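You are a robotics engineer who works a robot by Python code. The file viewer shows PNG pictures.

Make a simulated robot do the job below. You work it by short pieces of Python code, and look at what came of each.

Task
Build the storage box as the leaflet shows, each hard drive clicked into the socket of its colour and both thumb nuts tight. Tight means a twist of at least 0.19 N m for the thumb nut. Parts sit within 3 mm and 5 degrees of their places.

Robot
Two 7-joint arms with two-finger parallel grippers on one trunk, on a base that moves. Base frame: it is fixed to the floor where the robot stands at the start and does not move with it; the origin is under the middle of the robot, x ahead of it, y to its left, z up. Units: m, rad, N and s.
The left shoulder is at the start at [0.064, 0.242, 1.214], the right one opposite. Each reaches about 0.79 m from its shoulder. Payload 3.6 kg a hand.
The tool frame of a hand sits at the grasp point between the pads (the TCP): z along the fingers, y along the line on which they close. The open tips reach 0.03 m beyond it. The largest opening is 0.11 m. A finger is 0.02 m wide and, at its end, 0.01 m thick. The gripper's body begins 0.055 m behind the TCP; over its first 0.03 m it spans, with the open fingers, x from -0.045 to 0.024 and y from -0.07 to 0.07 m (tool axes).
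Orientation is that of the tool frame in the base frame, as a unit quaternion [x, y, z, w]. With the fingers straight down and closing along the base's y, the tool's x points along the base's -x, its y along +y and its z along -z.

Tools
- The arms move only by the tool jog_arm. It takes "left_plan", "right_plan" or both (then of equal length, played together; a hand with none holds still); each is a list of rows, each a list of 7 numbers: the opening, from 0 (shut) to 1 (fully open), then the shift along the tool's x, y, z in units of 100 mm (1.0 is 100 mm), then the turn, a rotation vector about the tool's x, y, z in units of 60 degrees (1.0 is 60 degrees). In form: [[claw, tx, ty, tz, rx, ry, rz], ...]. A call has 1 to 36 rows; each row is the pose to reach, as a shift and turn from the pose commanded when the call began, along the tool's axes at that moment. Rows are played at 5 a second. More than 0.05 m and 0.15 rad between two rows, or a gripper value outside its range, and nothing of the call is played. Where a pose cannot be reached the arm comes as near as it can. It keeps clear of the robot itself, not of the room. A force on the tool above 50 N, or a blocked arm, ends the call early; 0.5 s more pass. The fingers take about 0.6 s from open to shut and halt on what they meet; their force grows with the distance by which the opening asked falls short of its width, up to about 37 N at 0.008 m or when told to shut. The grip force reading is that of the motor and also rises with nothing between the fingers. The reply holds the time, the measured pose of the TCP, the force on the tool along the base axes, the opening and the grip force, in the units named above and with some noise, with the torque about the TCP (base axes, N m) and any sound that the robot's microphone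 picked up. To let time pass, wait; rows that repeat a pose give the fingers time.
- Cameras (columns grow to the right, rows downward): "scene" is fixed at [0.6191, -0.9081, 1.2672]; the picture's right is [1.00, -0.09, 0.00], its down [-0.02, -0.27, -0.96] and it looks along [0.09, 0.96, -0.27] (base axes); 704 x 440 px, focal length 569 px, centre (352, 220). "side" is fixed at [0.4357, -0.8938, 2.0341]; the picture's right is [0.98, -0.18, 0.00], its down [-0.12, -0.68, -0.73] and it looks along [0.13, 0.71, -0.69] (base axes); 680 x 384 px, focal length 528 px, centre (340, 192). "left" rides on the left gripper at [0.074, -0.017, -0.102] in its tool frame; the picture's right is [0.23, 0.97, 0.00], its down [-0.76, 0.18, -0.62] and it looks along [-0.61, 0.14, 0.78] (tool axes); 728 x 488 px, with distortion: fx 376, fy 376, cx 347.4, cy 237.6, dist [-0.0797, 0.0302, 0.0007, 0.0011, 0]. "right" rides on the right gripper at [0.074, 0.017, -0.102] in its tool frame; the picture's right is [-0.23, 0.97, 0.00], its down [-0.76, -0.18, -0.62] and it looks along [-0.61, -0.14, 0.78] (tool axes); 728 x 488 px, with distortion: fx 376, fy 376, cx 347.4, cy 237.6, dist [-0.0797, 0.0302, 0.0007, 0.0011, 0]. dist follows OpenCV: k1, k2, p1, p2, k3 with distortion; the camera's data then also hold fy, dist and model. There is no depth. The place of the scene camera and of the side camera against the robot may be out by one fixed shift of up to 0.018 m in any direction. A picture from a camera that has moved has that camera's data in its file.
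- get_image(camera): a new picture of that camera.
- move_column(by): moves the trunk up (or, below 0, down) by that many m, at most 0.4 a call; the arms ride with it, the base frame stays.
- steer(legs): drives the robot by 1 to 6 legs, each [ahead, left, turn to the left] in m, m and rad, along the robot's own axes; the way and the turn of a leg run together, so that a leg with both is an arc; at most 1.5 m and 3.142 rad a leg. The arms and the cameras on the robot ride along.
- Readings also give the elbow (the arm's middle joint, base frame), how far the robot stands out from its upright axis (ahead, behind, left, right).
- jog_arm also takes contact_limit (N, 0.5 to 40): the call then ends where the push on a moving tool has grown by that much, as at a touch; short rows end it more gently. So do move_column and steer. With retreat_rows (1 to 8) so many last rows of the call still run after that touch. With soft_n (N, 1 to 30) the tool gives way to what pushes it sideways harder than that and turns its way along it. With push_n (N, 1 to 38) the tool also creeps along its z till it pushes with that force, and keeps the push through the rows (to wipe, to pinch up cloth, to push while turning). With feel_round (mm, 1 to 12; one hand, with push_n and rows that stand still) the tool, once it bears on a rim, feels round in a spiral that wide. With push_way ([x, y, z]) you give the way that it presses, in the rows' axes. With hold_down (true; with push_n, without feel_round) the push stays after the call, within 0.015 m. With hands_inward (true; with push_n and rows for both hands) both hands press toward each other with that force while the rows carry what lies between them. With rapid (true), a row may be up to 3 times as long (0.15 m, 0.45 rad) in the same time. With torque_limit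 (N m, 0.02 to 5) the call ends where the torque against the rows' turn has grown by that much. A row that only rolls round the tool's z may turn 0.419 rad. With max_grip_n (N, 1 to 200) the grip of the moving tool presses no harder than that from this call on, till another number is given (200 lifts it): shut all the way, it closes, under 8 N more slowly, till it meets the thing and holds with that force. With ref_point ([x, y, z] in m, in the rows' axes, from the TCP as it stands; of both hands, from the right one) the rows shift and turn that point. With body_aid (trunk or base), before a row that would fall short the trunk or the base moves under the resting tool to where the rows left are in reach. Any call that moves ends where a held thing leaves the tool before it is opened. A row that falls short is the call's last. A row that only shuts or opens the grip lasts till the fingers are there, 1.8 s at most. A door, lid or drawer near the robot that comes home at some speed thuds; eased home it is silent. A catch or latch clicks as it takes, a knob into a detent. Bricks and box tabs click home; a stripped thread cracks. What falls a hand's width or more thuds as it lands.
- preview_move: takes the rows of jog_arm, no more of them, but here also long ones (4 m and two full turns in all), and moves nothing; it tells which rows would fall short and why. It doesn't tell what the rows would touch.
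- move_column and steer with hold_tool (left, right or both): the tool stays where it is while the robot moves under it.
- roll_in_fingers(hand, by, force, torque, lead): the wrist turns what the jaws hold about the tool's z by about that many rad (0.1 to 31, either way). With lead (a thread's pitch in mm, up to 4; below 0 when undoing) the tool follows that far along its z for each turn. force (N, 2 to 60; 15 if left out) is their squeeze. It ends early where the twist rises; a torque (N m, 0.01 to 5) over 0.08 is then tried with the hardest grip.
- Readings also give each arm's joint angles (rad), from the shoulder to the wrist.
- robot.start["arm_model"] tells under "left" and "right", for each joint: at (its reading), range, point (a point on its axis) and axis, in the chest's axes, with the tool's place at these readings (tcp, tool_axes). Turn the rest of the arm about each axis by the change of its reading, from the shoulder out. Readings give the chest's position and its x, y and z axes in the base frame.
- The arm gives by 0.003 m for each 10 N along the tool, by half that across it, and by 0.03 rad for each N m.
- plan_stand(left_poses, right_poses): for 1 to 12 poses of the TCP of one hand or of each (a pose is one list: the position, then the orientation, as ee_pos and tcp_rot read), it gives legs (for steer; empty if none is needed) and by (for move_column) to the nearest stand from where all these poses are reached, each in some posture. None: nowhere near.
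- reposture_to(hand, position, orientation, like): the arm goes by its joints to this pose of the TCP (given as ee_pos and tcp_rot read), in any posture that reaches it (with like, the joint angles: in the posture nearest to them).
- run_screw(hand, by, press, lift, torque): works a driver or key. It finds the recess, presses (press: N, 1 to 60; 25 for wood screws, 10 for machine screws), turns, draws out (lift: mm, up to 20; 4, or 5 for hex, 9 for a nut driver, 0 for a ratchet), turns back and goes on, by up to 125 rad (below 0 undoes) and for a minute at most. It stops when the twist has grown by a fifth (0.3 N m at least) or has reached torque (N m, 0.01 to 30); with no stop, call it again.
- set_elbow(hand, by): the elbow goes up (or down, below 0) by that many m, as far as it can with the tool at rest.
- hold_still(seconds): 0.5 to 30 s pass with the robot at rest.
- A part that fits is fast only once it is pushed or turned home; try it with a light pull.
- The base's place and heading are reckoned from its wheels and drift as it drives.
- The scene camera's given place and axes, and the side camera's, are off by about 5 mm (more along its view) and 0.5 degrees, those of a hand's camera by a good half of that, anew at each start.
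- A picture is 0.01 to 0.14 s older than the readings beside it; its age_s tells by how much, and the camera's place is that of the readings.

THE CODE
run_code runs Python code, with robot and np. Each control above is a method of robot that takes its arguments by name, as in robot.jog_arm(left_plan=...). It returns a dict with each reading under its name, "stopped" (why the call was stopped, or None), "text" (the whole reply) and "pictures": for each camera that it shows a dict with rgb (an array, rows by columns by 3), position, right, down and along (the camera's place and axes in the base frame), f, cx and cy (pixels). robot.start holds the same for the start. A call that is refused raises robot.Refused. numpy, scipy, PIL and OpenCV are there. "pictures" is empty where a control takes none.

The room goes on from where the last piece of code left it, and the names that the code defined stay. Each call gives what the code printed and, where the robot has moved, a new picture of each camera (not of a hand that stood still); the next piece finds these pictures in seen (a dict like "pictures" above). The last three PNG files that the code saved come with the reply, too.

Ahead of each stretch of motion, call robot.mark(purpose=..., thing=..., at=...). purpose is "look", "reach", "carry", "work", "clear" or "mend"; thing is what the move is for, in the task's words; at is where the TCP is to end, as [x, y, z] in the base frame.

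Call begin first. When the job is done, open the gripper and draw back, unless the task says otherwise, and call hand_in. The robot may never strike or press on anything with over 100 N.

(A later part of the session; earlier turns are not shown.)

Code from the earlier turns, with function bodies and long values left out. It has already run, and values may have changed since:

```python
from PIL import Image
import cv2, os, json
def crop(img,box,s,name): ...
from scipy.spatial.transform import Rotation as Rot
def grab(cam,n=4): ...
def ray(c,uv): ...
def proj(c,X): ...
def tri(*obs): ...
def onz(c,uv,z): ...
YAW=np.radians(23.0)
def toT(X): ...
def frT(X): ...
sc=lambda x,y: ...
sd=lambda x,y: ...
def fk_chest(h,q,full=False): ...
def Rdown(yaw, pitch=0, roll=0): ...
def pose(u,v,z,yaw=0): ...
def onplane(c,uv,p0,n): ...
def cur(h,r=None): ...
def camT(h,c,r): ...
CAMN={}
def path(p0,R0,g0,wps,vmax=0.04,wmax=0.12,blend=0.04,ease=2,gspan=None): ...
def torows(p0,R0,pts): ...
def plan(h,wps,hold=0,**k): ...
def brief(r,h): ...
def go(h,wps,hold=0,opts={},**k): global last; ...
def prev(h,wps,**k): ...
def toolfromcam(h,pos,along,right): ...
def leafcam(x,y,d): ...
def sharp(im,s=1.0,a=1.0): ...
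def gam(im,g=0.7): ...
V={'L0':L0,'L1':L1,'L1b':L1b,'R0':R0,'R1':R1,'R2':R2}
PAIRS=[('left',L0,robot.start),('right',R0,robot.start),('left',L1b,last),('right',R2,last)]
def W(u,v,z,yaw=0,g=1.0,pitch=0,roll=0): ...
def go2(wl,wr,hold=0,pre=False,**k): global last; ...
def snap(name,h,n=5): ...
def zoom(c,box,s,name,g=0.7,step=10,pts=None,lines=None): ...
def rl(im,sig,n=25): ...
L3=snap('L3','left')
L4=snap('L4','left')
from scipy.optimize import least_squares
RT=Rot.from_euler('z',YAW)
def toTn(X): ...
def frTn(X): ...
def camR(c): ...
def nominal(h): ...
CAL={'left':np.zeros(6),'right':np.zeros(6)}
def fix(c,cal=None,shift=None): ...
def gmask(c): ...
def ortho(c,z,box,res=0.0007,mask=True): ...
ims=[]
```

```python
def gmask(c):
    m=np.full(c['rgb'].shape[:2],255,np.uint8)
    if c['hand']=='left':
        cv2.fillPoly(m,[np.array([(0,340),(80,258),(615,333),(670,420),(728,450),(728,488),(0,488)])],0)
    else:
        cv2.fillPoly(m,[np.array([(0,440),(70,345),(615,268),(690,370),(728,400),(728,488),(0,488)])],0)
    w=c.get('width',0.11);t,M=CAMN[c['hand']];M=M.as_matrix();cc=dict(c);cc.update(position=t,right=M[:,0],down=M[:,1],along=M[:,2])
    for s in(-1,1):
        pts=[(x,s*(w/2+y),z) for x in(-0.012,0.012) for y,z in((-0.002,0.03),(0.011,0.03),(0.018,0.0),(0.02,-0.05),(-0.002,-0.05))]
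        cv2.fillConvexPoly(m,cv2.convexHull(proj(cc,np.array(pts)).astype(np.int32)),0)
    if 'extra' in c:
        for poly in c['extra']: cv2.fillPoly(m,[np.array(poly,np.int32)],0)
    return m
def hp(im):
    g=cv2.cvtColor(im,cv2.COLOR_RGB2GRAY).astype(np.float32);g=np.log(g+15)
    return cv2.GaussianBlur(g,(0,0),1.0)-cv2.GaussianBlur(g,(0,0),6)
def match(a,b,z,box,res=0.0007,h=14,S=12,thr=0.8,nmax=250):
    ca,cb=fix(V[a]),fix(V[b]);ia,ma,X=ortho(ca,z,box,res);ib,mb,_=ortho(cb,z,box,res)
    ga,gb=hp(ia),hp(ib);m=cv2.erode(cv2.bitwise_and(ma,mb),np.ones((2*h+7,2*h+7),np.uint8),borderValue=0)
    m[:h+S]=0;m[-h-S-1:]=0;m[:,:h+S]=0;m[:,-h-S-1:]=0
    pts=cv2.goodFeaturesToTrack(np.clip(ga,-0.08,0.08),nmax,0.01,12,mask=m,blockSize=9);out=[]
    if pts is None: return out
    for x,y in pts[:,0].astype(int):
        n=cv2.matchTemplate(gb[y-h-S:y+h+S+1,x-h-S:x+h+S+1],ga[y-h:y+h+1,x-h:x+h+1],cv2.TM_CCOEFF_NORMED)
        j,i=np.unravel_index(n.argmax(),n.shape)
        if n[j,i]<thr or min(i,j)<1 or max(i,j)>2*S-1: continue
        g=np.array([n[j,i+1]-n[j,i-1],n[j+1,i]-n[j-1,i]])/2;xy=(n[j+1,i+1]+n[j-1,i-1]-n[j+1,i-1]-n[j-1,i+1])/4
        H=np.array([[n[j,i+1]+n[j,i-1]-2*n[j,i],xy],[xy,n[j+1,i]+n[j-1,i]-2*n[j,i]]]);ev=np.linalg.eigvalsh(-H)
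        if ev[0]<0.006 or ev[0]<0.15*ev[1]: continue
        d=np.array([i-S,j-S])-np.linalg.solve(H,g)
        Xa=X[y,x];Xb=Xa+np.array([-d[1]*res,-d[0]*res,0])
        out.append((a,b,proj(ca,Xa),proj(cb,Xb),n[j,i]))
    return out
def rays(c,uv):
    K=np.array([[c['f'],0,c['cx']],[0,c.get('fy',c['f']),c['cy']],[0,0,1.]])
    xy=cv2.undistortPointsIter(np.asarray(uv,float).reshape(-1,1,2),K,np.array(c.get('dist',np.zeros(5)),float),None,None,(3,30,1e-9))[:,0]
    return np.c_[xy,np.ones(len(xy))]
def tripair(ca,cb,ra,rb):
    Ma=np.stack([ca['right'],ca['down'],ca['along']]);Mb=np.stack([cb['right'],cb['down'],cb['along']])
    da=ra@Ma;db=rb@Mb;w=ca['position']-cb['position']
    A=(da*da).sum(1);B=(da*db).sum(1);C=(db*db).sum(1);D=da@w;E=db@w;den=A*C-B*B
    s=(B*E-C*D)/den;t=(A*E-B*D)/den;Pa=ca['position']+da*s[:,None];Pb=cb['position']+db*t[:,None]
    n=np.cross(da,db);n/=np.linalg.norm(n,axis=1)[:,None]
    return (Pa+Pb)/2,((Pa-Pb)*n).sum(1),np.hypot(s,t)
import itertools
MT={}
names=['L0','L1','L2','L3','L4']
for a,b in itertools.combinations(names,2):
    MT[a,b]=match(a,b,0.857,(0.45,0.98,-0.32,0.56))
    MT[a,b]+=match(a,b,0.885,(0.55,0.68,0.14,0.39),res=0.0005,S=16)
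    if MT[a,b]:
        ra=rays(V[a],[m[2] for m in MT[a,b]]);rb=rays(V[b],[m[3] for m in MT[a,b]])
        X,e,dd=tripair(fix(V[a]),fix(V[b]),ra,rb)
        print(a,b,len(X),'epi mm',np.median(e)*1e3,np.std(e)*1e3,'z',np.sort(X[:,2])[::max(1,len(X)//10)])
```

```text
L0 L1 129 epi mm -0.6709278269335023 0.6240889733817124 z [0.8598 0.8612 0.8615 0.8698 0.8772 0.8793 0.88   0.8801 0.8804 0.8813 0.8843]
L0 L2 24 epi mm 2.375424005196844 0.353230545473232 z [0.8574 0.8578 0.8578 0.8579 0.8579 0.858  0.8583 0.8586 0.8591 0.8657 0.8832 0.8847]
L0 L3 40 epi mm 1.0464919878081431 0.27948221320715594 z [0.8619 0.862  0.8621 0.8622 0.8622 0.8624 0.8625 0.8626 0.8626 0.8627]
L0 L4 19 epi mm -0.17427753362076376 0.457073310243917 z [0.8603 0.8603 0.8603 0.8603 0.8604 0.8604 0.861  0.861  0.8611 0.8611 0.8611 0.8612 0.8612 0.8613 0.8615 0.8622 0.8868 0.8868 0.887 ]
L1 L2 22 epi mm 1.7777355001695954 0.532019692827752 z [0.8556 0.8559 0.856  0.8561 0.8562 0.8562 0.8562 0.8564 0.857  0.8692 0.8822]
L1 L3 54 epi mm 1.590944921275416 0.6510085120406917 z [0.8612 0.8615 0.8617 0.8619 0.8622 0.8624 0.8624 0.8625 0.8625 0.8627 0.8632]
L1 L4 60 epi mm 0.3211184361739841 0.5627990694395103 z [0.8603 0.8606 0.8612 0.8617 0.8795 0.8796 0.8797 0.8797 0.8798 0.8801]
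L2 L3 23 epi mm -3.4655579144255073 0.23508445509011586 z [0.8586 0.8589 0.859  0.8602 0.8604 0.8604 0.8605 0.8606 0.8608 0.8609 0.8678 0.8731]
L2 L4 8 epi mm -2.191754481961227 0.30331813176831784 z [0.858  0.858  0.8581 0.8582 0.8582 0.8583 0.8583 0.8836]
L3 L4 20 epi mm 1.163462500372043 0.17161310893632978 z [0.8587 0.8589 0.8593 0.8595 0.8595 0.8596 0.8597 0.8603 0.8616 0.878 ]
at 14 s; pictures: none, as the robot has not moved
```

```python
def prep(MT):
    out={}
    for (a,b),ms in MT.items():
        if len(ms)>=3: out[a,b]=(rays(V[a],[m[2] for m in ms]),rays(V[b],[m[3] for m in ms]))
    return out
def ba(MT,hand,shifted=(),sig_view=(0.0002,0.0003),verbose=True):
    PR=prep(MT);names=sorted({n for k in PR for n in k})
    groups=[g for g in shifted]
    def unpack(x):
        cal=x[:6];zt=x[6];sh={};i=7
        for g in groups:
            for n in g: sh[n]=np.array([x[i],x[i+1],0,0,0,x[i+2]])
            i+=3
        cams={}
        for n in names:
            cams[n]=fix(V[n],cal+x[i:i+6],sh.get(n,np.zeros(6)));i+=6
        return cams,zt,sh
    x0=np.r_[CAL[hand],0.86,np.zeros(3*len(groups)+6*len(names))]
    sel={}
    cams,zt,_=unpack(x0)
    def res(x):
        cams,zt,sh=unpack(x);R=[]
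        for k,(ra,rb) in PR.items():
            X,e,dd=tripair(cams[k[0]],cams[k[1]],ra,rb);w=min(1,np.sqrt(40/len(e)))
            R.append(w*e/dd*376/0.25)
            if k in sel:
                base=np.linalg.norm(cams[k[0]]['position']-cams[k[1]]['position'])
                R.append((w*(X[:,2]-zt)/(dd*dd/1.41/base)*376/0.3)[sel[k]])
        R.append(x[:3]/0.003);R.append(x[3:6]/0.005)
        R.append((x[7+3*len(groups):].reshape(-1,6)/np.repeat(sig_view,3)).ravel())
        return np.concatenate(R)
    x=x0
    for it in range(3):
        s=least_squares(res,x,loss='soft_l1',x_scale=0.001);x=s.x;cams,zt,sh=unpack(x)
        allz=np.concatenate([tripair(cams[k[0]],cams[k[1]],*PR[k])[0][:,2] for k in PR]);z0=np.median(allz[(allz>0.85)&(allz<0.8645)])
        if it==0: x[6]=z0
        for k in PR: sel[k]=np.abs(tripair(cams[k[0]],cams[k[1]],*PR[k])[0][:,2]-z0)<0.0013
    cov=np.linalg.pinv(s.jac.T@s.jac)
    if verbose:
        print('cal',x[:6]*1e3,'sd',np.sqrt(np.diag(cov))[:6]*1e3,'zt',zt,'shift',{k:v*1e3 for k,v in sh.items()})
        for k in PR:
            X,e,dd=tripair(cams[k[0]],cams[k[1]],*PR[k]);print(k,len(e),'epi %.2f %.2f'%(np.median(e)*1e3,1.48e3*np.median(abs(e-np.median(e)))),'z',np.median(X[sel[k],2]) if sel[k].any() else None)
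        print(np.round(x[7+3*len(groups):].reshape(-1,6)*1e3,2))
    return x,sh,cov
x,sh,cov=ba(MT,'left',shifted=[['L0']])
print('tool-frame shift',CAMN['left'][1].apply(x[:3])*1e3)
```

```text
cal [-0.5906 -3.7132 -1.2285 -0.2999 -2.7901  4.616 ] sd [0.5023 2.498  3.0696 0.5486 0.9302 1.1291] zt 0.8556827717853608 shift {'L0': array([-0.54  ,  0.8456,  0.    ,  0.    ,  0.    ,  0.7278])}
('L0', 'L1') 129 epi -0.05 0.17 z 0.8558878942918084
('L0', 'L2') 24 epi 0.04 0.29 z 0.8556286154389561
('L0', 'L3') 40 epi 0.08 0.14 z 0.8556192507061724
('L0', 'L4') 19 epi 0.05 0.12 z 0.8556232512654259
('L1', 'L2') 22 epi 0.13 0.19 z 0.8556677681139733
('L1', 'L3') 54 epi -0.05 0.14 z 0.8556663254223031
('L1', 'L4') 60 epi 0.02 0.16 z 0.8556410095846358
('L2', 'L3') 23 epi -0.09 0.20 z 0.8556199093459372
('L2', 'L4') 8 epi 0.03 0.21 z 0.8556481391569857
('L3', 'L4') 20 epi -0.02 0.12 z 0.855712381237854
[[ 0.   -0.04  0.06  0.19 -0.08 -0.06]
 [-0.06 -0.08  0.48  0.01  0.04 -1.52]
 [ 0.13  0.19 -0.16 -0.37  0.27  0.12]
 [ 0.04 -0.74 -0.39  0.4  -0.1   0.8 ]
 [-0.09  0.26  0.06 -0.22 -0.09 -0.03]]
tool-frame shift [ 3.4418 -1.4121  1.3439]
at 14 s; pictures: none, as the robot has not moved
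```

```python
CAL['left']=x[:6].copy();V['L0']['shift']=sh['L0']
CAMN['left']=nominal('left');CAMN['right']=nominal('right')
def toolcam(h,c=None,cal=None):
    cal=CAL[h] if cal is None else cal
    t,M=CAMN[h];t=t+M.apply(cal[:3]);M=(M*Rot.from_rotvec(cal[3:6])).as_matrix()
    d=dict(c or (V['L1'] if h=='left' else V['R1']));d.update(position=t,right=M[:,0],down=M[:,1],along=M[:,2]);return d
def seg(c,a,b,n=8): return proj(c,np.linspace(a,b,n))
def fingerlines(c,w):
    L=[]
    for s in(-1,1):
        y=s*w/2
        L+=[seg(c,(0.01,y,-0.03),(0.01,y,0.03)),seg(c,(-0.01,y,-0.03),(-0.01,y,0.03)),seg(c,(0.01,y,0.03),(-0.01,y,0.03)),seg(c,(0.01,y,0.03),(0.01,y+s*0.01,0.03))]
    L.append(seg(c,(0.024,-0.07,-0.055),(0.024,0.07,-0.055),30))
    return L
tc=toolcam('left')
zoom(V['L2'],(200,135,500,335),5,'a.png',lines=fingerlines(tc,0.0402))
V['L1']['width']=0.11
a=zoom(V['L1'],(130,120,230,220),7,None,lines=fingerlines(tc,0.1101));b=zoom(V['L1'],(450,180,550,280),7,None,lines=fingerlines(tc,0.1101))
Image.fromarray(np.hstack([a,b])).save('b.png')
zoom(V['L2'],(0,230,728,488),2.1,'c.png',step=50,lines=fingerlines(tc,0.0402));
```

```text
at 14 s; pictures: a.png, b.png, c.png
```

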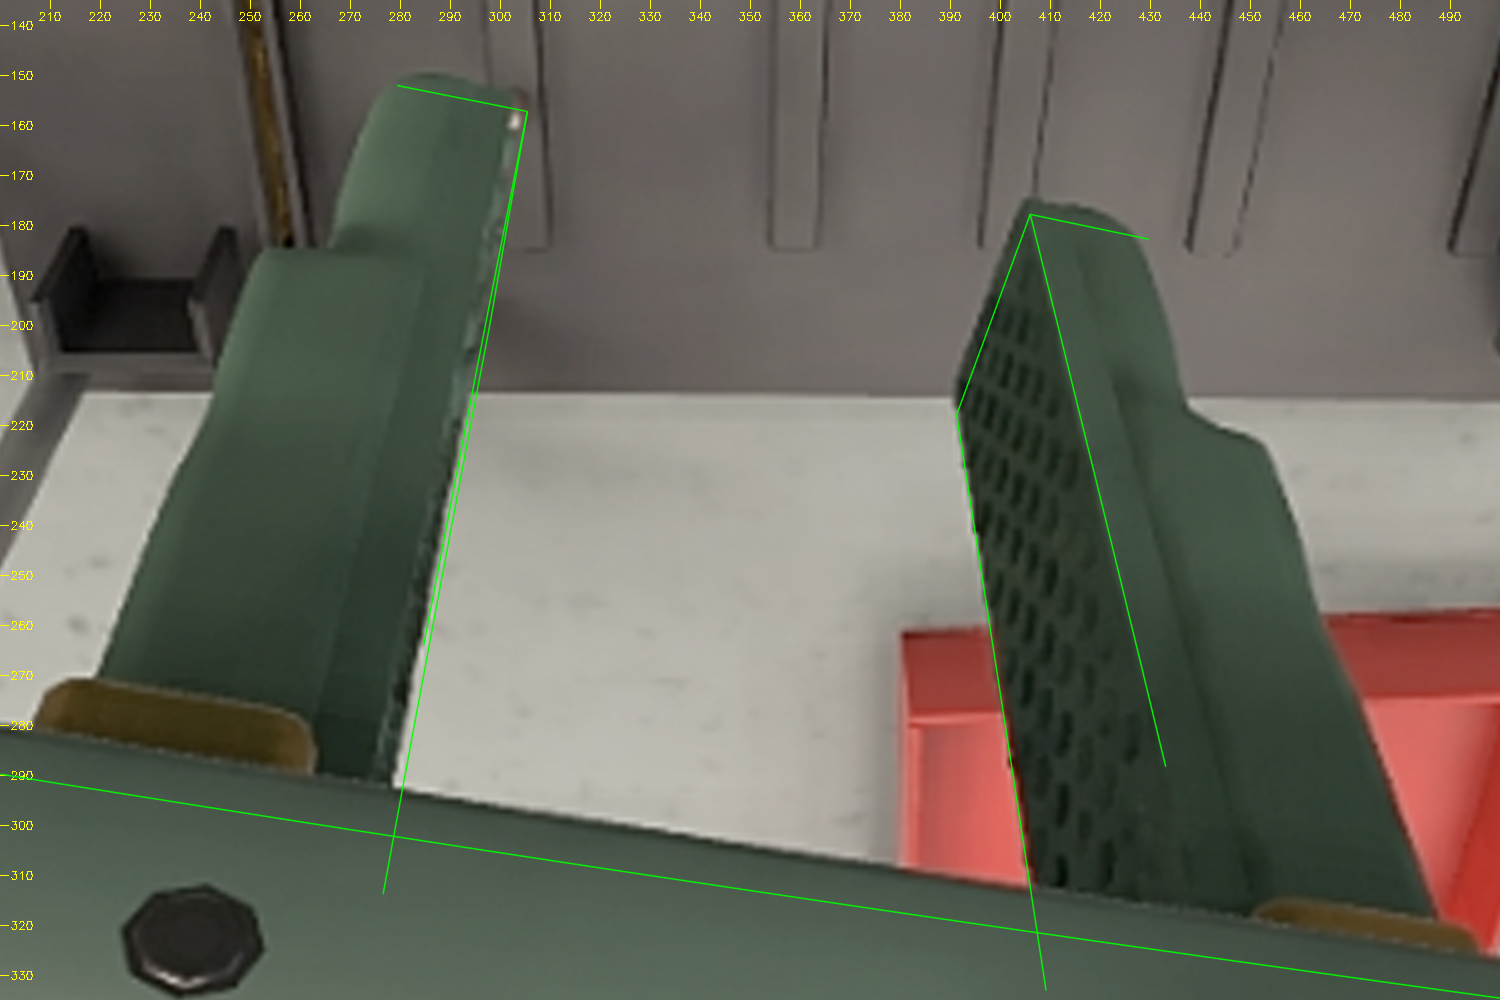

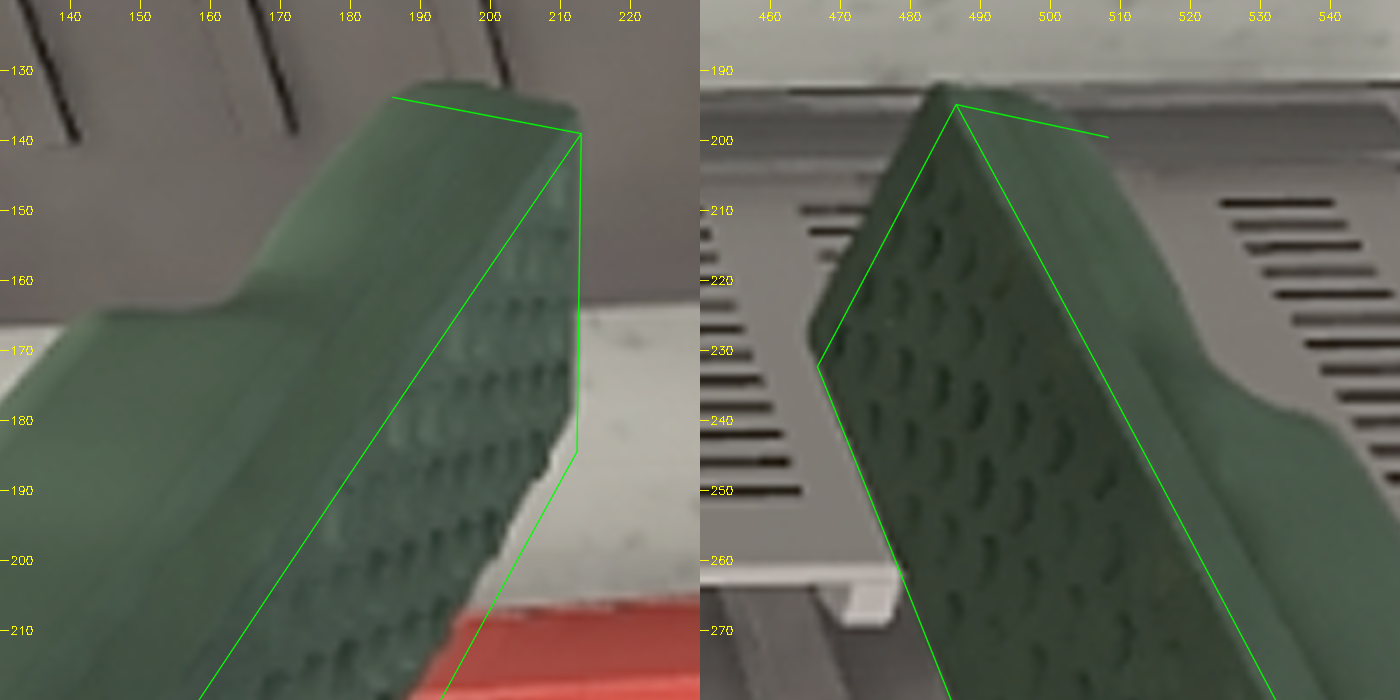

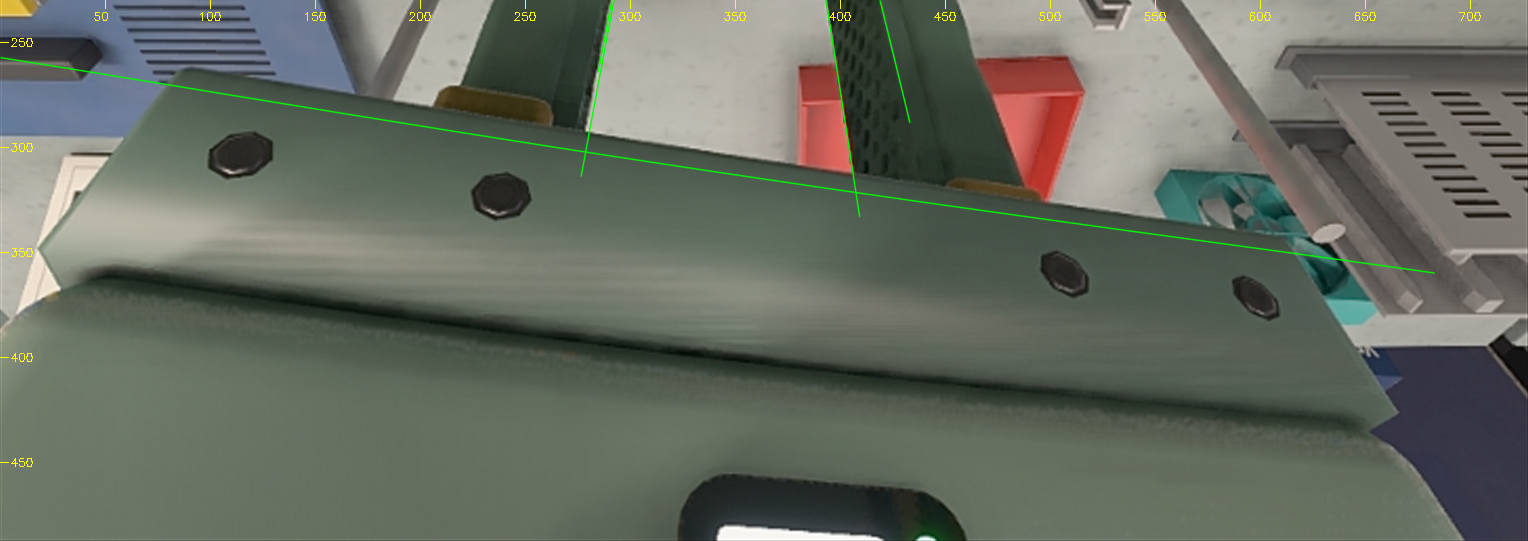

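```python
def nom(sg):
    al=np.array([-0.607,0.1418*sg,0.782]);al/=np.linalg.norm(al);ri=np.array([0.2275*sg,0.9738,0]);ri-=al*(al@ri);ri/=np.linalg.norm(ri)
    return np.array([0.0738,-0.0172*sg,-0.1022]),Rot.from_matrix(np.stack([ri,np.cross(al,ri),al],1))
CAMN={'left':nom(1),'right':nom(-1)}
def blob(c,uv,r=17):
    g=c['rgb'].astype(float).sum(2);x0,y0=int(uv[0]),int(uv[1]);w=g[y0-r:y0+r+1,x0-r-4:x0+r+5]
    t=np.median(np.r_[w[0],w[-1],w[:,0],w[:,-1]])*0.62;m=(w<t).astype(np.uint8)
    cs,_=cv2.findContours(m,cv2.RETR_EXTERNAL,cv2.CHAIN_APPROX_NONE);M=cv2.moments(cv2.convexHull(max(cs,key=cv2.contourArea)))
    return np.array([x0-r-4+M['m10']/M['m00'],y0-r+M['m01']/M['m00']])
SCR={'left':np.array([blob(V['L2'],p) for p in[(114.3,303.3),(238.6,322.9),(506.7,360.0),(597.6,371.4)]])}
print(SCR)
def edgey(c,x,y0,r=6):
    g=c['rgb'][y0-r:y0+r+1,x-1:x+2].astype(float).sum(2).mean(1);d=np.abs(np.diff(g));i=d.argmax();k=np.arange(max(i-1,0),min(i+2,len(d)))
    return y0-r+0.5+(d[k]*k).sum()/d[k].sum()
EDG={'left':np.array([(x_,edgey(V['L2'],x_,y_)) for x_,y_ in[(185,278),(290,294),(340,302),(375,307),(520,329),(545,332)]])}
print(EDG)
TIP={'left':[((0.01,-0.055,0.03),(212.7,135.2)),((0.01,0.055,0.03),(484.0,191.5)),((-0.01,0.055,0.03),(465.0,228.5)),((-0.01,0.0201,0.03),(390.5,213.5)),((0.01,0.0201,0.03),(405.3,174.3))]}
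def gripres(h,cal):
    tc=toolcam(h,cal=cal);R=[]
    P=np.array([onplane(tc,p,[0.0248,0,0],np.array([1.,0,0])) for p in SCR[h]])
    R+=[(P[0,1]+P[3,1])/2/0.00015,(P[1,1]+P[2,1])/2/0.00015,(P[0,2]-P[3,2])/0.0002]
    E=np.array([onplane(tc,p,[0.024,0,0],np.array([1.,0,0])) for p in EDG[h]])
    R+=[(E[:,2].mean()+0.055)/0.0007,(E[0,2]-E[-1,2])/0.0002]
    for X,p in TIP[h]: R+=list((proj(tc,X)-p)/2.0)
    return np.array(R)
print(gripres('left',CAL['left']))
def ba(MT,hand,shifted=(),sig_view=(0.0003,0.0006),verbose=True):
    PR=prep(MT);names=sorted({n for k in PR for n in k});groups=list(shifted)
    def unpack(x):
        cal=x[:6];zt=x[6];sh={};i=7
        for g in groups:
            for n in g: sh[n]=np.array([x[i],x[i+1],0,0,0,x[i+2]])
            i+=3
        cams={}
        for n in names:
            cams[n]=fix(V[n],cal+x[i:i+6],sh.get(n,np.zeros(6)));i+=6
        return cams,zt,sh
    x=np.r_[CAL[hand],0.858,np.zeros(3*len(groups)+6*len(names))];sel={}
    def res(x):
        cams,zt,sh=unpack(x);R=[]
        for k,(ra,rb) in PR.items():
            X,e,dd=tripair(cams[k[0]],cams[k[1]],ra,rb);w=min(1,np.sqrt(40/len(e)))
            R.append(w*e/dd*376/0.2)
            if k in sel:
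                base=np.linalg.norm(cams[k[0]]['position']-cams[k[1]]['position'])
                R.append((w*(X[:,2]-zt)/(dd*dd/1.41/base)*376/0.25)[sel[k]])
        R.append(x[:3]/0.003);R.append(x[3:6]/0.005);R.append(gripres(hand,x[:6]))
        R.append((x[7+3*len(groups):].reshape(-1,6)/np.repeat(sig_view,3)).ravel())
        return np.concatenate(R)
    for it in range(3):
        s=least_squares(res,x,loss='soft_l1',x_scale=0.001);x=s.x;cams,zt,sh=unpack(x)
        allz=np.concatenate([tripair(cams[k[0]],cams[k[1]],*PR[k])[0][:,2] for k in PR]);z0=np.median(allz[(allz>0.85)&(allz<0.863)])
        if it==0: x[6]=z0
        for k in PR: sel[k]=np.abs(tripair(cams[k[0]],cams[k[1]],*PR[k])[0][:,2]-z0)<0.0013
    cov=np.linalg.pinv(s.jac.T@s.jac)
    if verbose:
        print('cal',x[:6]*1e3,'sd',np.sqrt(np.diag(cov))[:6]*1e3,'zt',zt,'shift',{k:v*1e3 for k,v in sh.items()})
        for k in PR:
            X,e,dd=tripair(cams[k[0]],cams[k[1]],*PR[k]);print(k,len(e),'epi %.2f %.2f'%(np.median(e)*1e3,1.48e3*np.median(abs(e-np.median(e)))),'z',np.median(X[sel[k],2]) if sel[k].any() else None)
        print(names);print(np.round(x[7+3*len(groups):].reshape(-1,6)*1e3,2));print('grip',gripres(hand,x[:6]).round(1))
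    return x,sh,dict(zip(names,x[7+3*len(groups):].reshape(-1,6)))
x,sh,dv=ba(MT,'left',shifted=[['L0']])
print('tool-frame shift',CAMN['left'][1].apply(x[:3])*1e3)
```

```text
{'left': array([[114.33  , 303.5892],
       [238.4538, 323.1229],
       [506.8874, 360.3384],
       [597.8887, 371.8151]])}
{'left': array([[185.    , 277.3059],
       [290.    , 294.4213],
       [340.    , 302.2998],
       [375.    , 307.5   ],
       [520.    , 329.1449],
       [545.    , 332.8407]])}
[-5.3724 -4.8603  1.5734  3.4452  1.2787 -0.263   2.1553  0.5196  1.7646  0.1791  1.9419 -0.2083  2.2653 -0.3105  1.8724]
cal [ 0.0412 -2.0046 -2.5205 -0.3629 -2.5519  2.6351] sd [0.1521 0.3188 0.7992 0.6063 0.9733 1.149 ] zt 0.8584451812980649 shift {'L0': array([-0.6962,  0.7142,  0.    ,  0.    ,  0.    ,  0.1544])}
('L0', 'L1') 129 epi -0.02 0.15 z 0.858545809298388
('L0', 'L2') 24 epi -0.01 0.22 z 0.858418070250302
('L0', 'L3') 40 epi 0.04 0.12 z 0.8583841446312428
('L0', 'L4') 19 epi -0.01 0.10 z 0.8583855072123345
('L1', 'L2') 22 epi 0.09 0.21 z 0.8584165093375252
('L1', 'L3') 54 epi -0.04 0.16 z 0.8583961057979876
('L1', 'L4') 60 epi 0.00 0.16 z 0.8583984373465071
('L2', 'L3') 23 epi -0.02 0.19 z 0.8584660768705623
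('L2', 'L4') 8 epi -0.00 0.23 z 0.858437341645192
('L3', 'L4') 20 epi 0.00 0.11 z 0.8584947817269386
['L0', 'L1', 'L2', 'L3', 'L4']
[[ 0.   -0.05  0.06  0.47 -0.19 -0.15]
 [-0.12 -0.31  0.41  0.17  0.17 -1.52]
 [ 0.24  0.17 -0.22 -0.71  0.81  1.05]
 [-0.11 -0.34 -0.3   0.53 -0.31  1.62]
 [-0.1   0.65  0.03 -0.71 -0.11 -0.1 ]]
grip [-0.5 -0.3  0.6  0.   0.3 -0.4  0.2 -0.8  0.  -1.   0.2 -1.1  0.4 -1.3  0. ]
tool-frame shift [ 3.0657 -0.6739 -0.7214]
at 14 s; pictures: none, as the robot has not moved
```

```python
CAL['left']=x[:6].copy();V['L0']['shift']=sh['L0'];ZT=x[6];DV=dv
def cam(n,adj=True):
    c=V[n];return fix(c,CAL[c['hand']]+(DV.get(n,0) if adj else 0))
def tcp_of(c):
    """true TCP pose (table frame) from a picture's camera data"""
    t,M=CAMN[c['hand']];R=camR(c)*M.inv();return toTn(np.array(c['position'])-R.apply(t)),RT.inv()*R
from scipy.ndimage import map_coordinates
def sample(im,P):
    return np.stack([map_coordinates(im[...,k],[P[...,1],P[...,0]],order=1,mode='nearest') for k in range(3)],-1)
def logim(c):
    if '_log' not in c: c['_log']=cv2.GaussianBlur(np.sqrt(c['rgb'].astype(np.float32)+4),(0,0),0.6)
    return c['_log']
def findedges(c,segs,rng=3,sp=3,minc=0.25,mask=None,trim=0.08):
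    """for each segment, edge points in the picture near its projection: (seg idx,t,pixel,normal,strength)"""
    im=logim(c);out=[];o=np.arange(-rng-1,rng+1.01,0.25)
    for i,(a,b) in enumerate(segs):
        pa,pb=proj(c,np.array([a,b]));L=np.linalg.norm(pb-pa)
        if not np.isfinite(L) or L<3 or L>1500: continue
        ts=np.linspace(trim+min(1/L,.2),1-trim-min(1/L,.2),int(np.clip(L/sp,2,25)))
        X=np.array(a)+ts[:,None]*(np.array(b)-a);P=proj(c,X);T=proj(c,X+1e-4*(np.array(b)-a))-P;T/=np.linalg.norm(T,axis=1)[:,None];N=np.c_[-T[:,1],T[:,0]]
        for t,p,n,tt in zip(ts,P,N,T):
            if not(3<p[0]<im.shape[1]-4 and 2<p[1]<im.shape[0]-4): continue
            if mask is not None and not mask[int(p[1]),int(p[0])]: continue
            pr=np.mean([sample(im,p+k*tt+o[:,None]*n) for k in(-1,0,1)],0);g=np.linalg.norm(pr[4:]-pr[:-4],axis=1);oo=o[2:-2]
            gw=g*np.exp(-0.5*(oo/rng)**2);j=gw.argmax()
            while 0<j<len(g)-1 and max(g[j-1],g[j+1])>g[j]: j+=1 if g[j+1]>g[j-1] else -1
            if g[j]<minc or j==0 or j==len(g)-1: continue
            d=oo[j]+0.25*0.5*(g[j-1]-g[j+1])/(g[j-1]-2*g[j]+g[j+1]-1e-9)
            out.append((i,t,p+d*n,n,g[j]))
    return out
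def efit(model,p0,views,sig=None,rngs=(5,3,1.5),minc=0.25,usemask=True,show=True):
    """model(p,name)->segments ; views: dict name->camera ; sig: prior sigma of each parameter"""
    p=np.array(p0,float);p0=p.copy();sig=np.array(sig if sig is not None else [0.01]*len(p),float)
    masks={n:(gmask(c) if usemask and 'hand' in c else None) for n,c in views.items()}
    for rng in rngs:
        E={n:findedges(c,model(p,n),rng,minc=minc,mask=masks[n]) for n,c in views.items()}
        A={n:(np.array([e[0] for e in E[n]]),np.array([e[1] for e in E[n]]),np.array([e[2] for e in E[n]]),np.array([e[3] for e in E[n]])) for n in E if E[n]}
        def res(y,pr=True):
            q=p0+y*sig;R=[]
            for n,(i,t,P,N) in A.items():
                S=np.array(model(q,n),float);X=S[i,0]+t[:,None]*(S[i,1]-S[i,0]);R.append(((np.atleast_2d(proj(views[n],X))-P)*N).sum(1)/0.4)
            return np.concatenate(R+([y] if pr else []))
        s=least_squares(res,(p-p0)/sig,loss='cauchy' if rng<4 else 'soft_l1');p=p0+s.x*sig
    r=res(s.x,False)*0.4;sd=np.sqrt(np.diag(np.linalg.pinv(s.jac.T@s.jac)))*sig
    if show: print('fit',p,'\n sd',sd*1e3,'n',len(r),'mad px %.2f'%(1.48*np.median(abs(r))))
    return p
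def boxc(cx,cy,z0,z1,lx,ly,yaw=0):
    c,s=np.cos(yaw),np.sin(yaw)
    return {(i,j,k):np.array([cx+c*i*lx/2-s*j*ly/2,cy+s*i*lx/2+c*j*ly/2,z1 if k>0 else z0]) for i in(-1,1) for j in(-1,1) for k in(-1,1)}
def boxedges(B,campos,zmin=None,skip=()):
    """edges of the faces that face the camera"""
    ctr=np.mean(list(B.values()),0);out={}
    for ax in range(3):
        for s in(-1,1):
            ks=[k for k in B if k[ax]==s];fc=np.mean([B[k] for k in ks],0)
            if (fc-ctr)@(campos-fc)>0:
                for a,b in itertools.combinations(ks,2):
                    if sum(x!=y for x,y in zip(a,b))==1: out[a,b]=1
    return [k for k in out if not any(f(k) for f in skip)]
def draw(c,segs,box,s,name,g=0.7,step=20):
    return zoom(c,box,s,name,g=g,step=step,lines=[seg(c,a,b) for a,b in segs])
c4=cam('L4')
for uv in[(348.5,45.5),(396.5,57.5),(354.8,203.5),(318,195.5)]:print(onz(c4,uv,ZT+0.092))
print(onz(c4,(350,19.5),ZT),onz(c4,(384.5,27.5),ZT))
p0=[0.855,0.263,ZT+0.092,0.025,0.092,np.radians(-6)]
ek=boxedges(boxc(p0[0],p0[1],ZT,*p0[2:]),c4['position'])
def mfan(p,n):
    B=boxc(p[0],p[1],ZT,*p[2:]);return [(B[a],B[b]) for a,b in ek]
pf=efit(mfan,p0,{'L4':c4},[.01,.01,.003,.003,.003,.1],rngs=(8,4,2))
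draw(c4,mfan(pf,0),(280,0,480,220),5,'a.png');draw(cam('L1'),mfan(pf,0),(345,235,465,325),8,'b.png')
print(np.degrees(pf[5]),tcp_of(L4)[0])
```

```text
[0.8607 0.2152 0.9504]
[0.8358 0.2177 0.9504]
[0.8449 0.3086 0.9504]
[0.869  0.3055 0.9504]
[0.86   0.216  0.8584] [0.8352 0.218  0.8584]
fit [ 0.8528  0.262   0.9503  0.0247  0.0914 -0.1019] 
 sd [0.0435 0.207  0.5006 0.0946 0.2726 1.3009] n 151 mad px 0.21
-5.836304729923545 [0.8555 0.2533 1.051 ]
at 14 s; pictures: a.png, b.png
```

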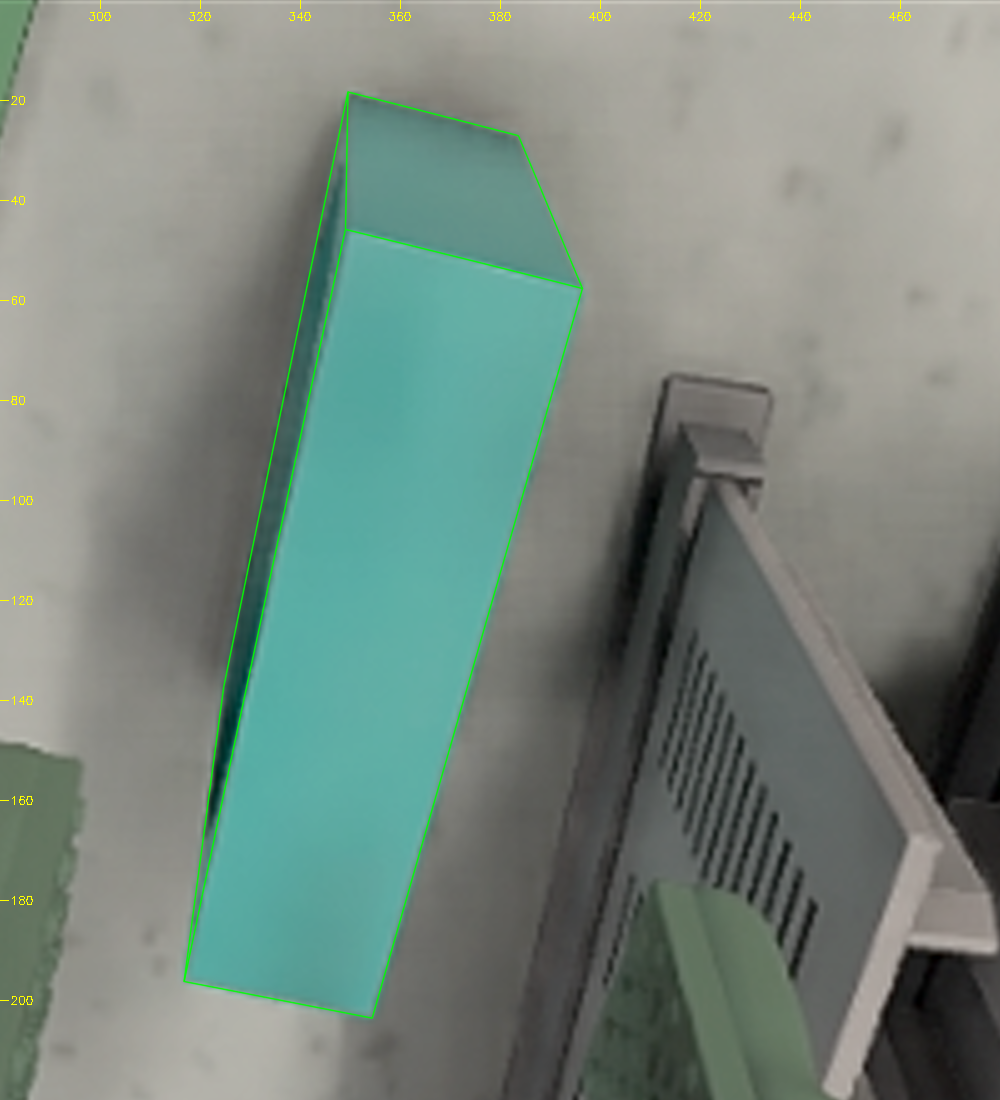

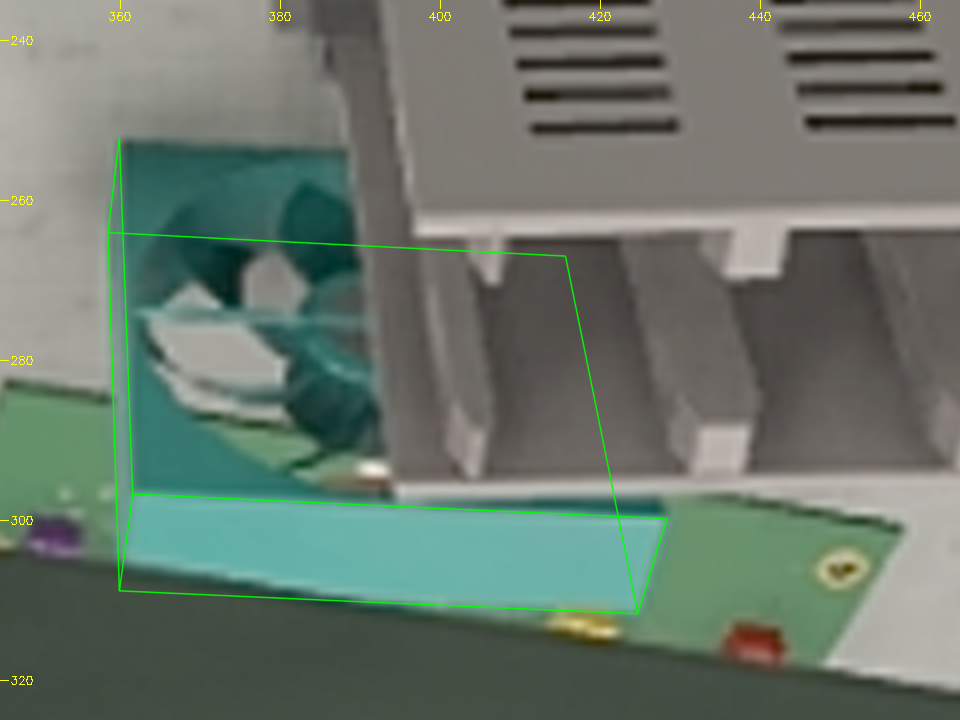

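```python
zoom(V['L2'],(150,10,330,225),6.5,'a.png',g=0.55);zoom(V['L2'],(460,10,640,255),6,'b.png',g=0.55);zoom(V['L1'],(0,0,170,195),7,'c.png',g=0.55);
```

```text
at 14 s; pictures: a.png, b.png, c.png
```

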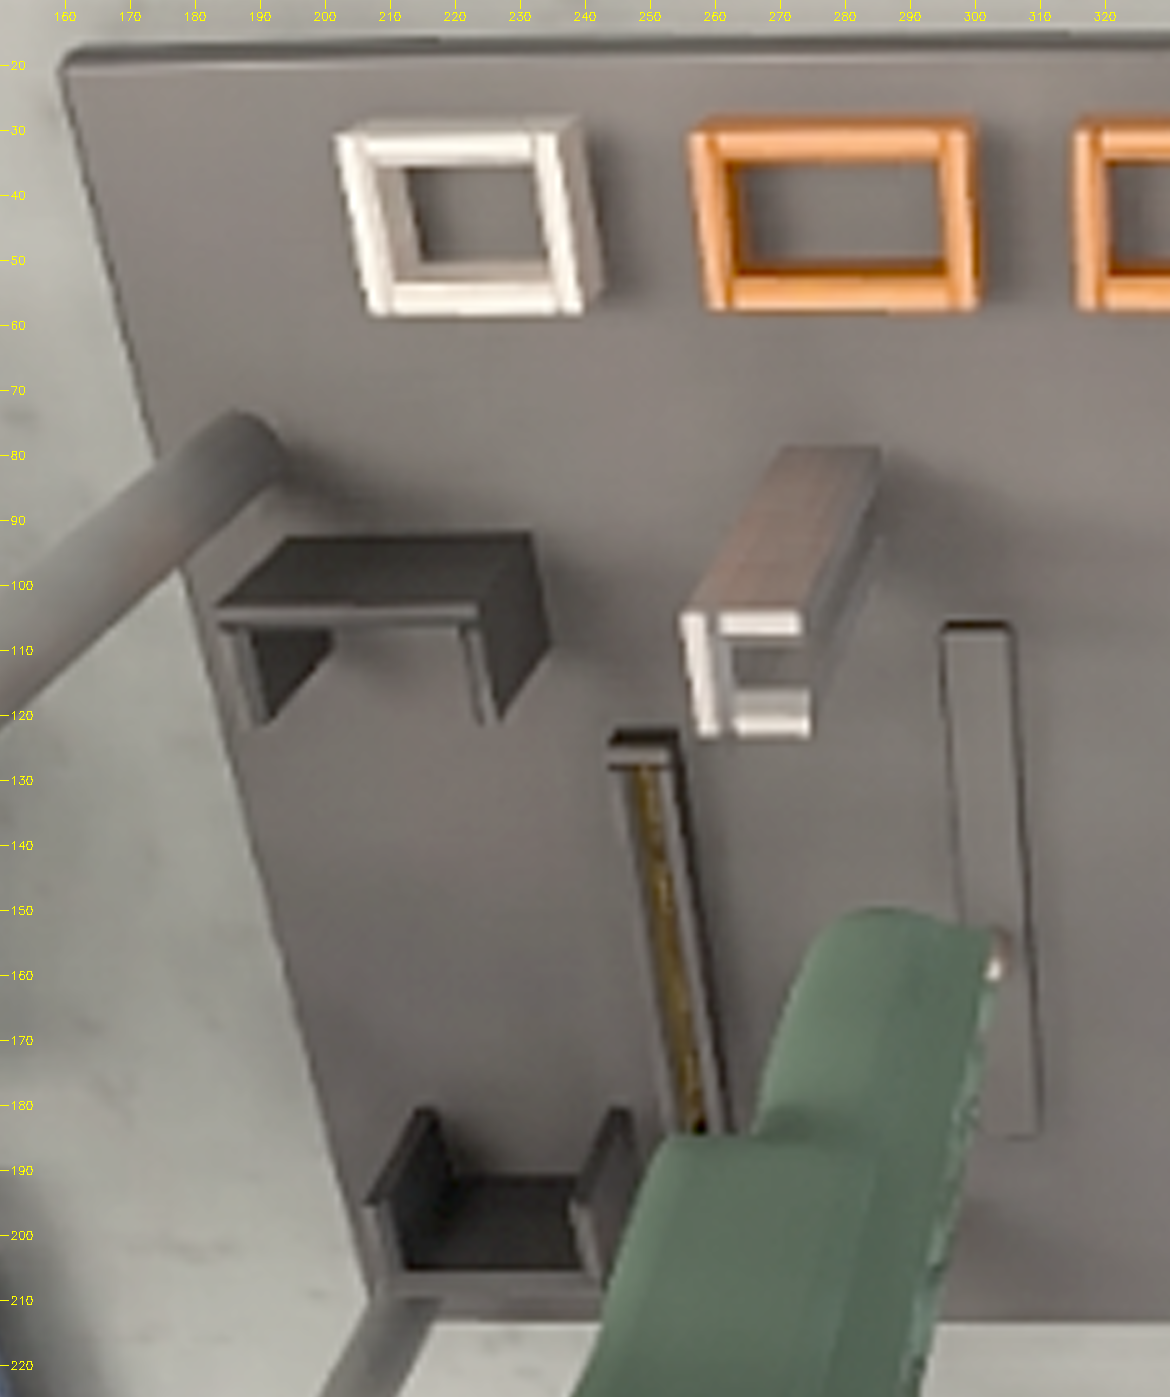

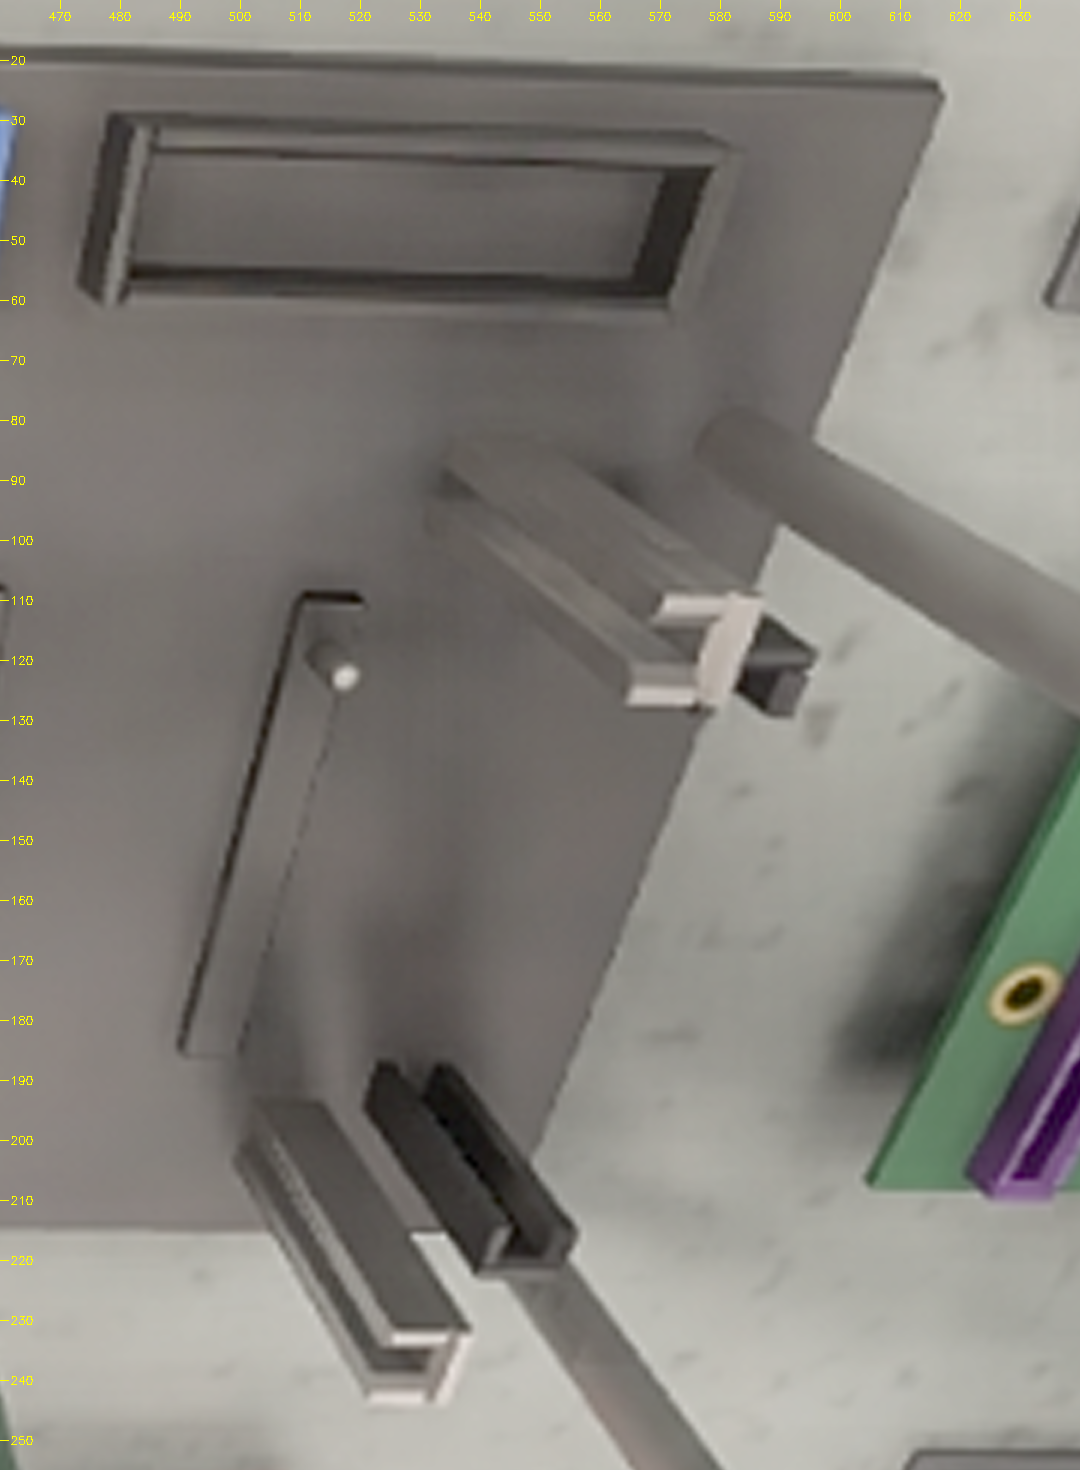

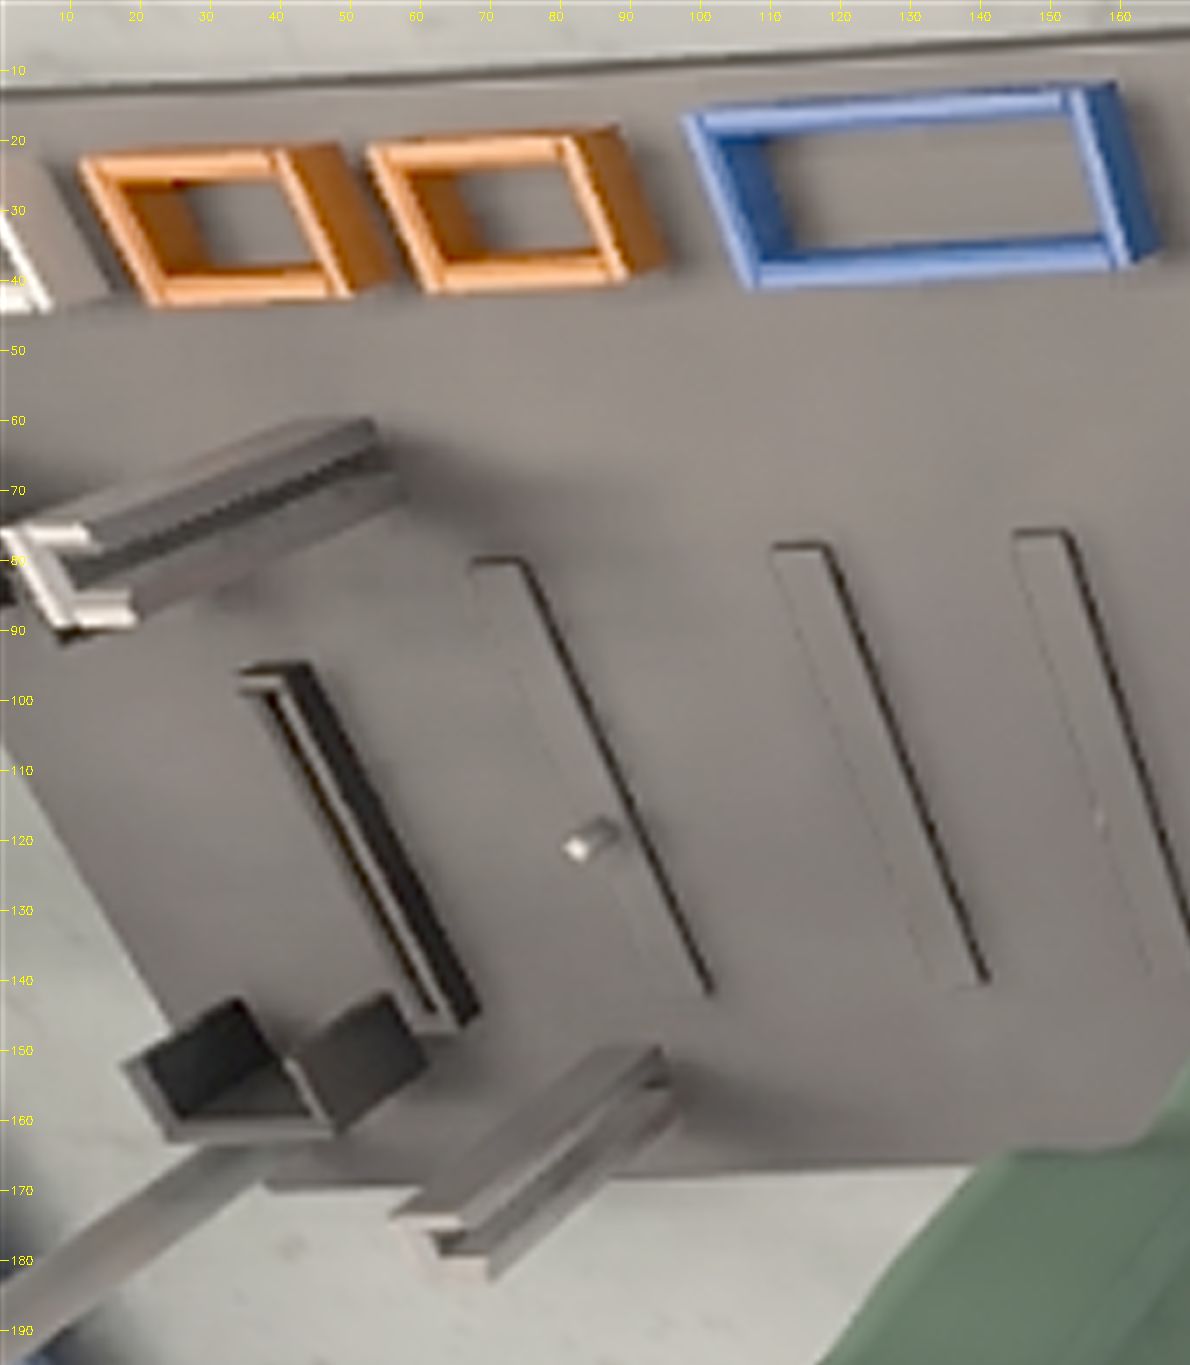

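```python
c1,c2,c3=cam('L1'),cam('L2'),cam('L3')
A=lambda x,y:(150+x/6.5,10+y/6.5);Bz=lambda x,y:(460+x/6,10+y/6);C=lambda x,y:(x/7,y/7);D=lambda x,y:(x/4.6-0.39,y/4.6-0.39)
def T2(n,*o):
    X,e=tri(*o);print(n,X,e);return X
T2('fan far arm top',(c2,A(366,1203)),(c1,C(122,1066)))
T2('fan far arm bot in',(c2,A(434,1108)),(c1,C(241,998)))
T2('fan far arm2 bot out',(c2,A(629,1108)),(c1,C(391,992)))
T2('wall FR top',(c2,A(683,612)),(c1,C(2,527)))
T2('wall FR top2',(c2,A(810,735)),(c1,C(137,625)))
T2('pinR',(c2,A(994,968)),(c1,C(576,848)))
T2('slot near',(c2,A(609,750)),(c1,C(240,676)))
T2('or',(c2,A(690,130)),(c1,C(80,157)))
T2('or b',(c2,A(978,311)),(c1,C(352,297)))
T2('pinL',(c2,Bz(344,677)),(c1,D(1049,379)),(c3,(989/2.2-.27,237/2.2-.27)))
T2('wall FL top',(c2,Bz(660,598)),(c1,D(1008,298)))
T2('wall BL top',(c2,Bz(388,1333)),(c1,D(1111,774)))
T2('post BL',(c2,(632.5,340.9)),(c1,D(1206,1079)))
T2('stud FL',(c3,(1265/2.2-.27,541/2.2-.27)),(c1,D(1058,484)))
T2('plate FL',(c2,Bz(944,97)),(c1,D(1285,5)),(c3,(1177/2.2-.27,279/2.2-.27)))
for n,p in [('fan near top',A(215,607)),('fan near top',A(479,606)),('tip',A(258,722)),('tip',A(497,722))]:print(n,onz(c2,p,0.888))
for n,p in [('fan near bot',A(287,536)),('fan near bot',A(530,533)),('bt',A(552,647)),('plate FR',A(60,68)),('postFR',A(245,445)),('rib',A(942,622))]:print(n,onz(c2,p,0.8635))
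print('post FR top',onz(c2,(69,182),1.05))
print(onz(c1,C(263,1189),0.8635),onz(c1,D(1366,742),0.8635))
```

```text
fan far arm top [ 0.6313 -0.1907  0.8979] [array([-0.1,  0.4]), array([ 0.1, -0.3])]
fan far arm bot in [ 0.6318 -0.1888  0.8702] [array([-0.,  0.]), array([ 0., -0.])]
fan far arm2 bot out [ 0.6318 -0.1595  0.8708] [array([-0. ,  0.1]), array([ 0. , -0.1])]
wall FR top [ 0.5376 -0.1257  0.9323] [array([-0. ,  0.1]), array([-0., -0.])]
wall FR top2 [ 0.5509 -0.1139  0.9329] [array([-0. ,  0.2]), array([-0. , -0.2])]
pinR [ 0.6029 -0.1024  0.8843] [array([-0. ,  0.2]), array([ 0. , -0.1])]
slot near [ 0.5745 -0.1518  0.8766] [array([ 0. , -0.1]), array([0. , 0.1])]
or [ 0.5001 -0.1299  0.8813] [array([-0., -0.]), array([0., 0.])]
or b [ 0.5195 -0.0988  0.8827] [array([-0.,  0.]), array([-0., -0.])]
pinL [0.5693 0.0784 0.8827] [array([-0.3,  0.1]), array([0.1, 0. ]), array([0.2, 0.1])]
wall FL top [0.5396 0.0894 0.9325] [array([ 0. , -0.1]), array([0. , 0.1])]
wall BL top [0.6473 0.0889 0.9315] [array([-0.1,  0.2]), array([ 0. , -0.2])]
post BL [0.659  0.1288 1.0359] [array([ 0. , -0.1]), array([-0.,  0.])]
stud FL [0.5396 0.129  1.0468] [array([-0.5,  0.5]), array([-0.4, -0.6])]
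plate FL [0.4965 0.1416 0.869 ] [array([-0.6, -0.1]), array([-0.1, -0.2]), array([0. , 0.5])]
fan near top [ 0.5509 -0.1945  0.888 ]
fan near top [ 0.5515 -0.1616  0.888 ]
tip [ 0.5657 -0.1927  0.888 ]
tip [ 0.5662 -0.1621  0.888 ]
fan near bot [ 0.55   -0.1933  0.8635]
fan near bot [ 0.5502 -0.1612  0.8635]
bt [ 0.5654 -0.1609  0.8635]
plate FR [ 0.4946 -0.2076  0.8635]
postFR [ 0.5383 -0.1961  0.8635]
rib [ 0.5626 -0.1085  0.8635]
post FR top [ 0.5286 -0.1806  1.05  ]
[ 0.673  -0.2126  0.8635] [0.6758 0.1391 0.8635]
at 14 s; pictures: none, as the robot has not moved
```

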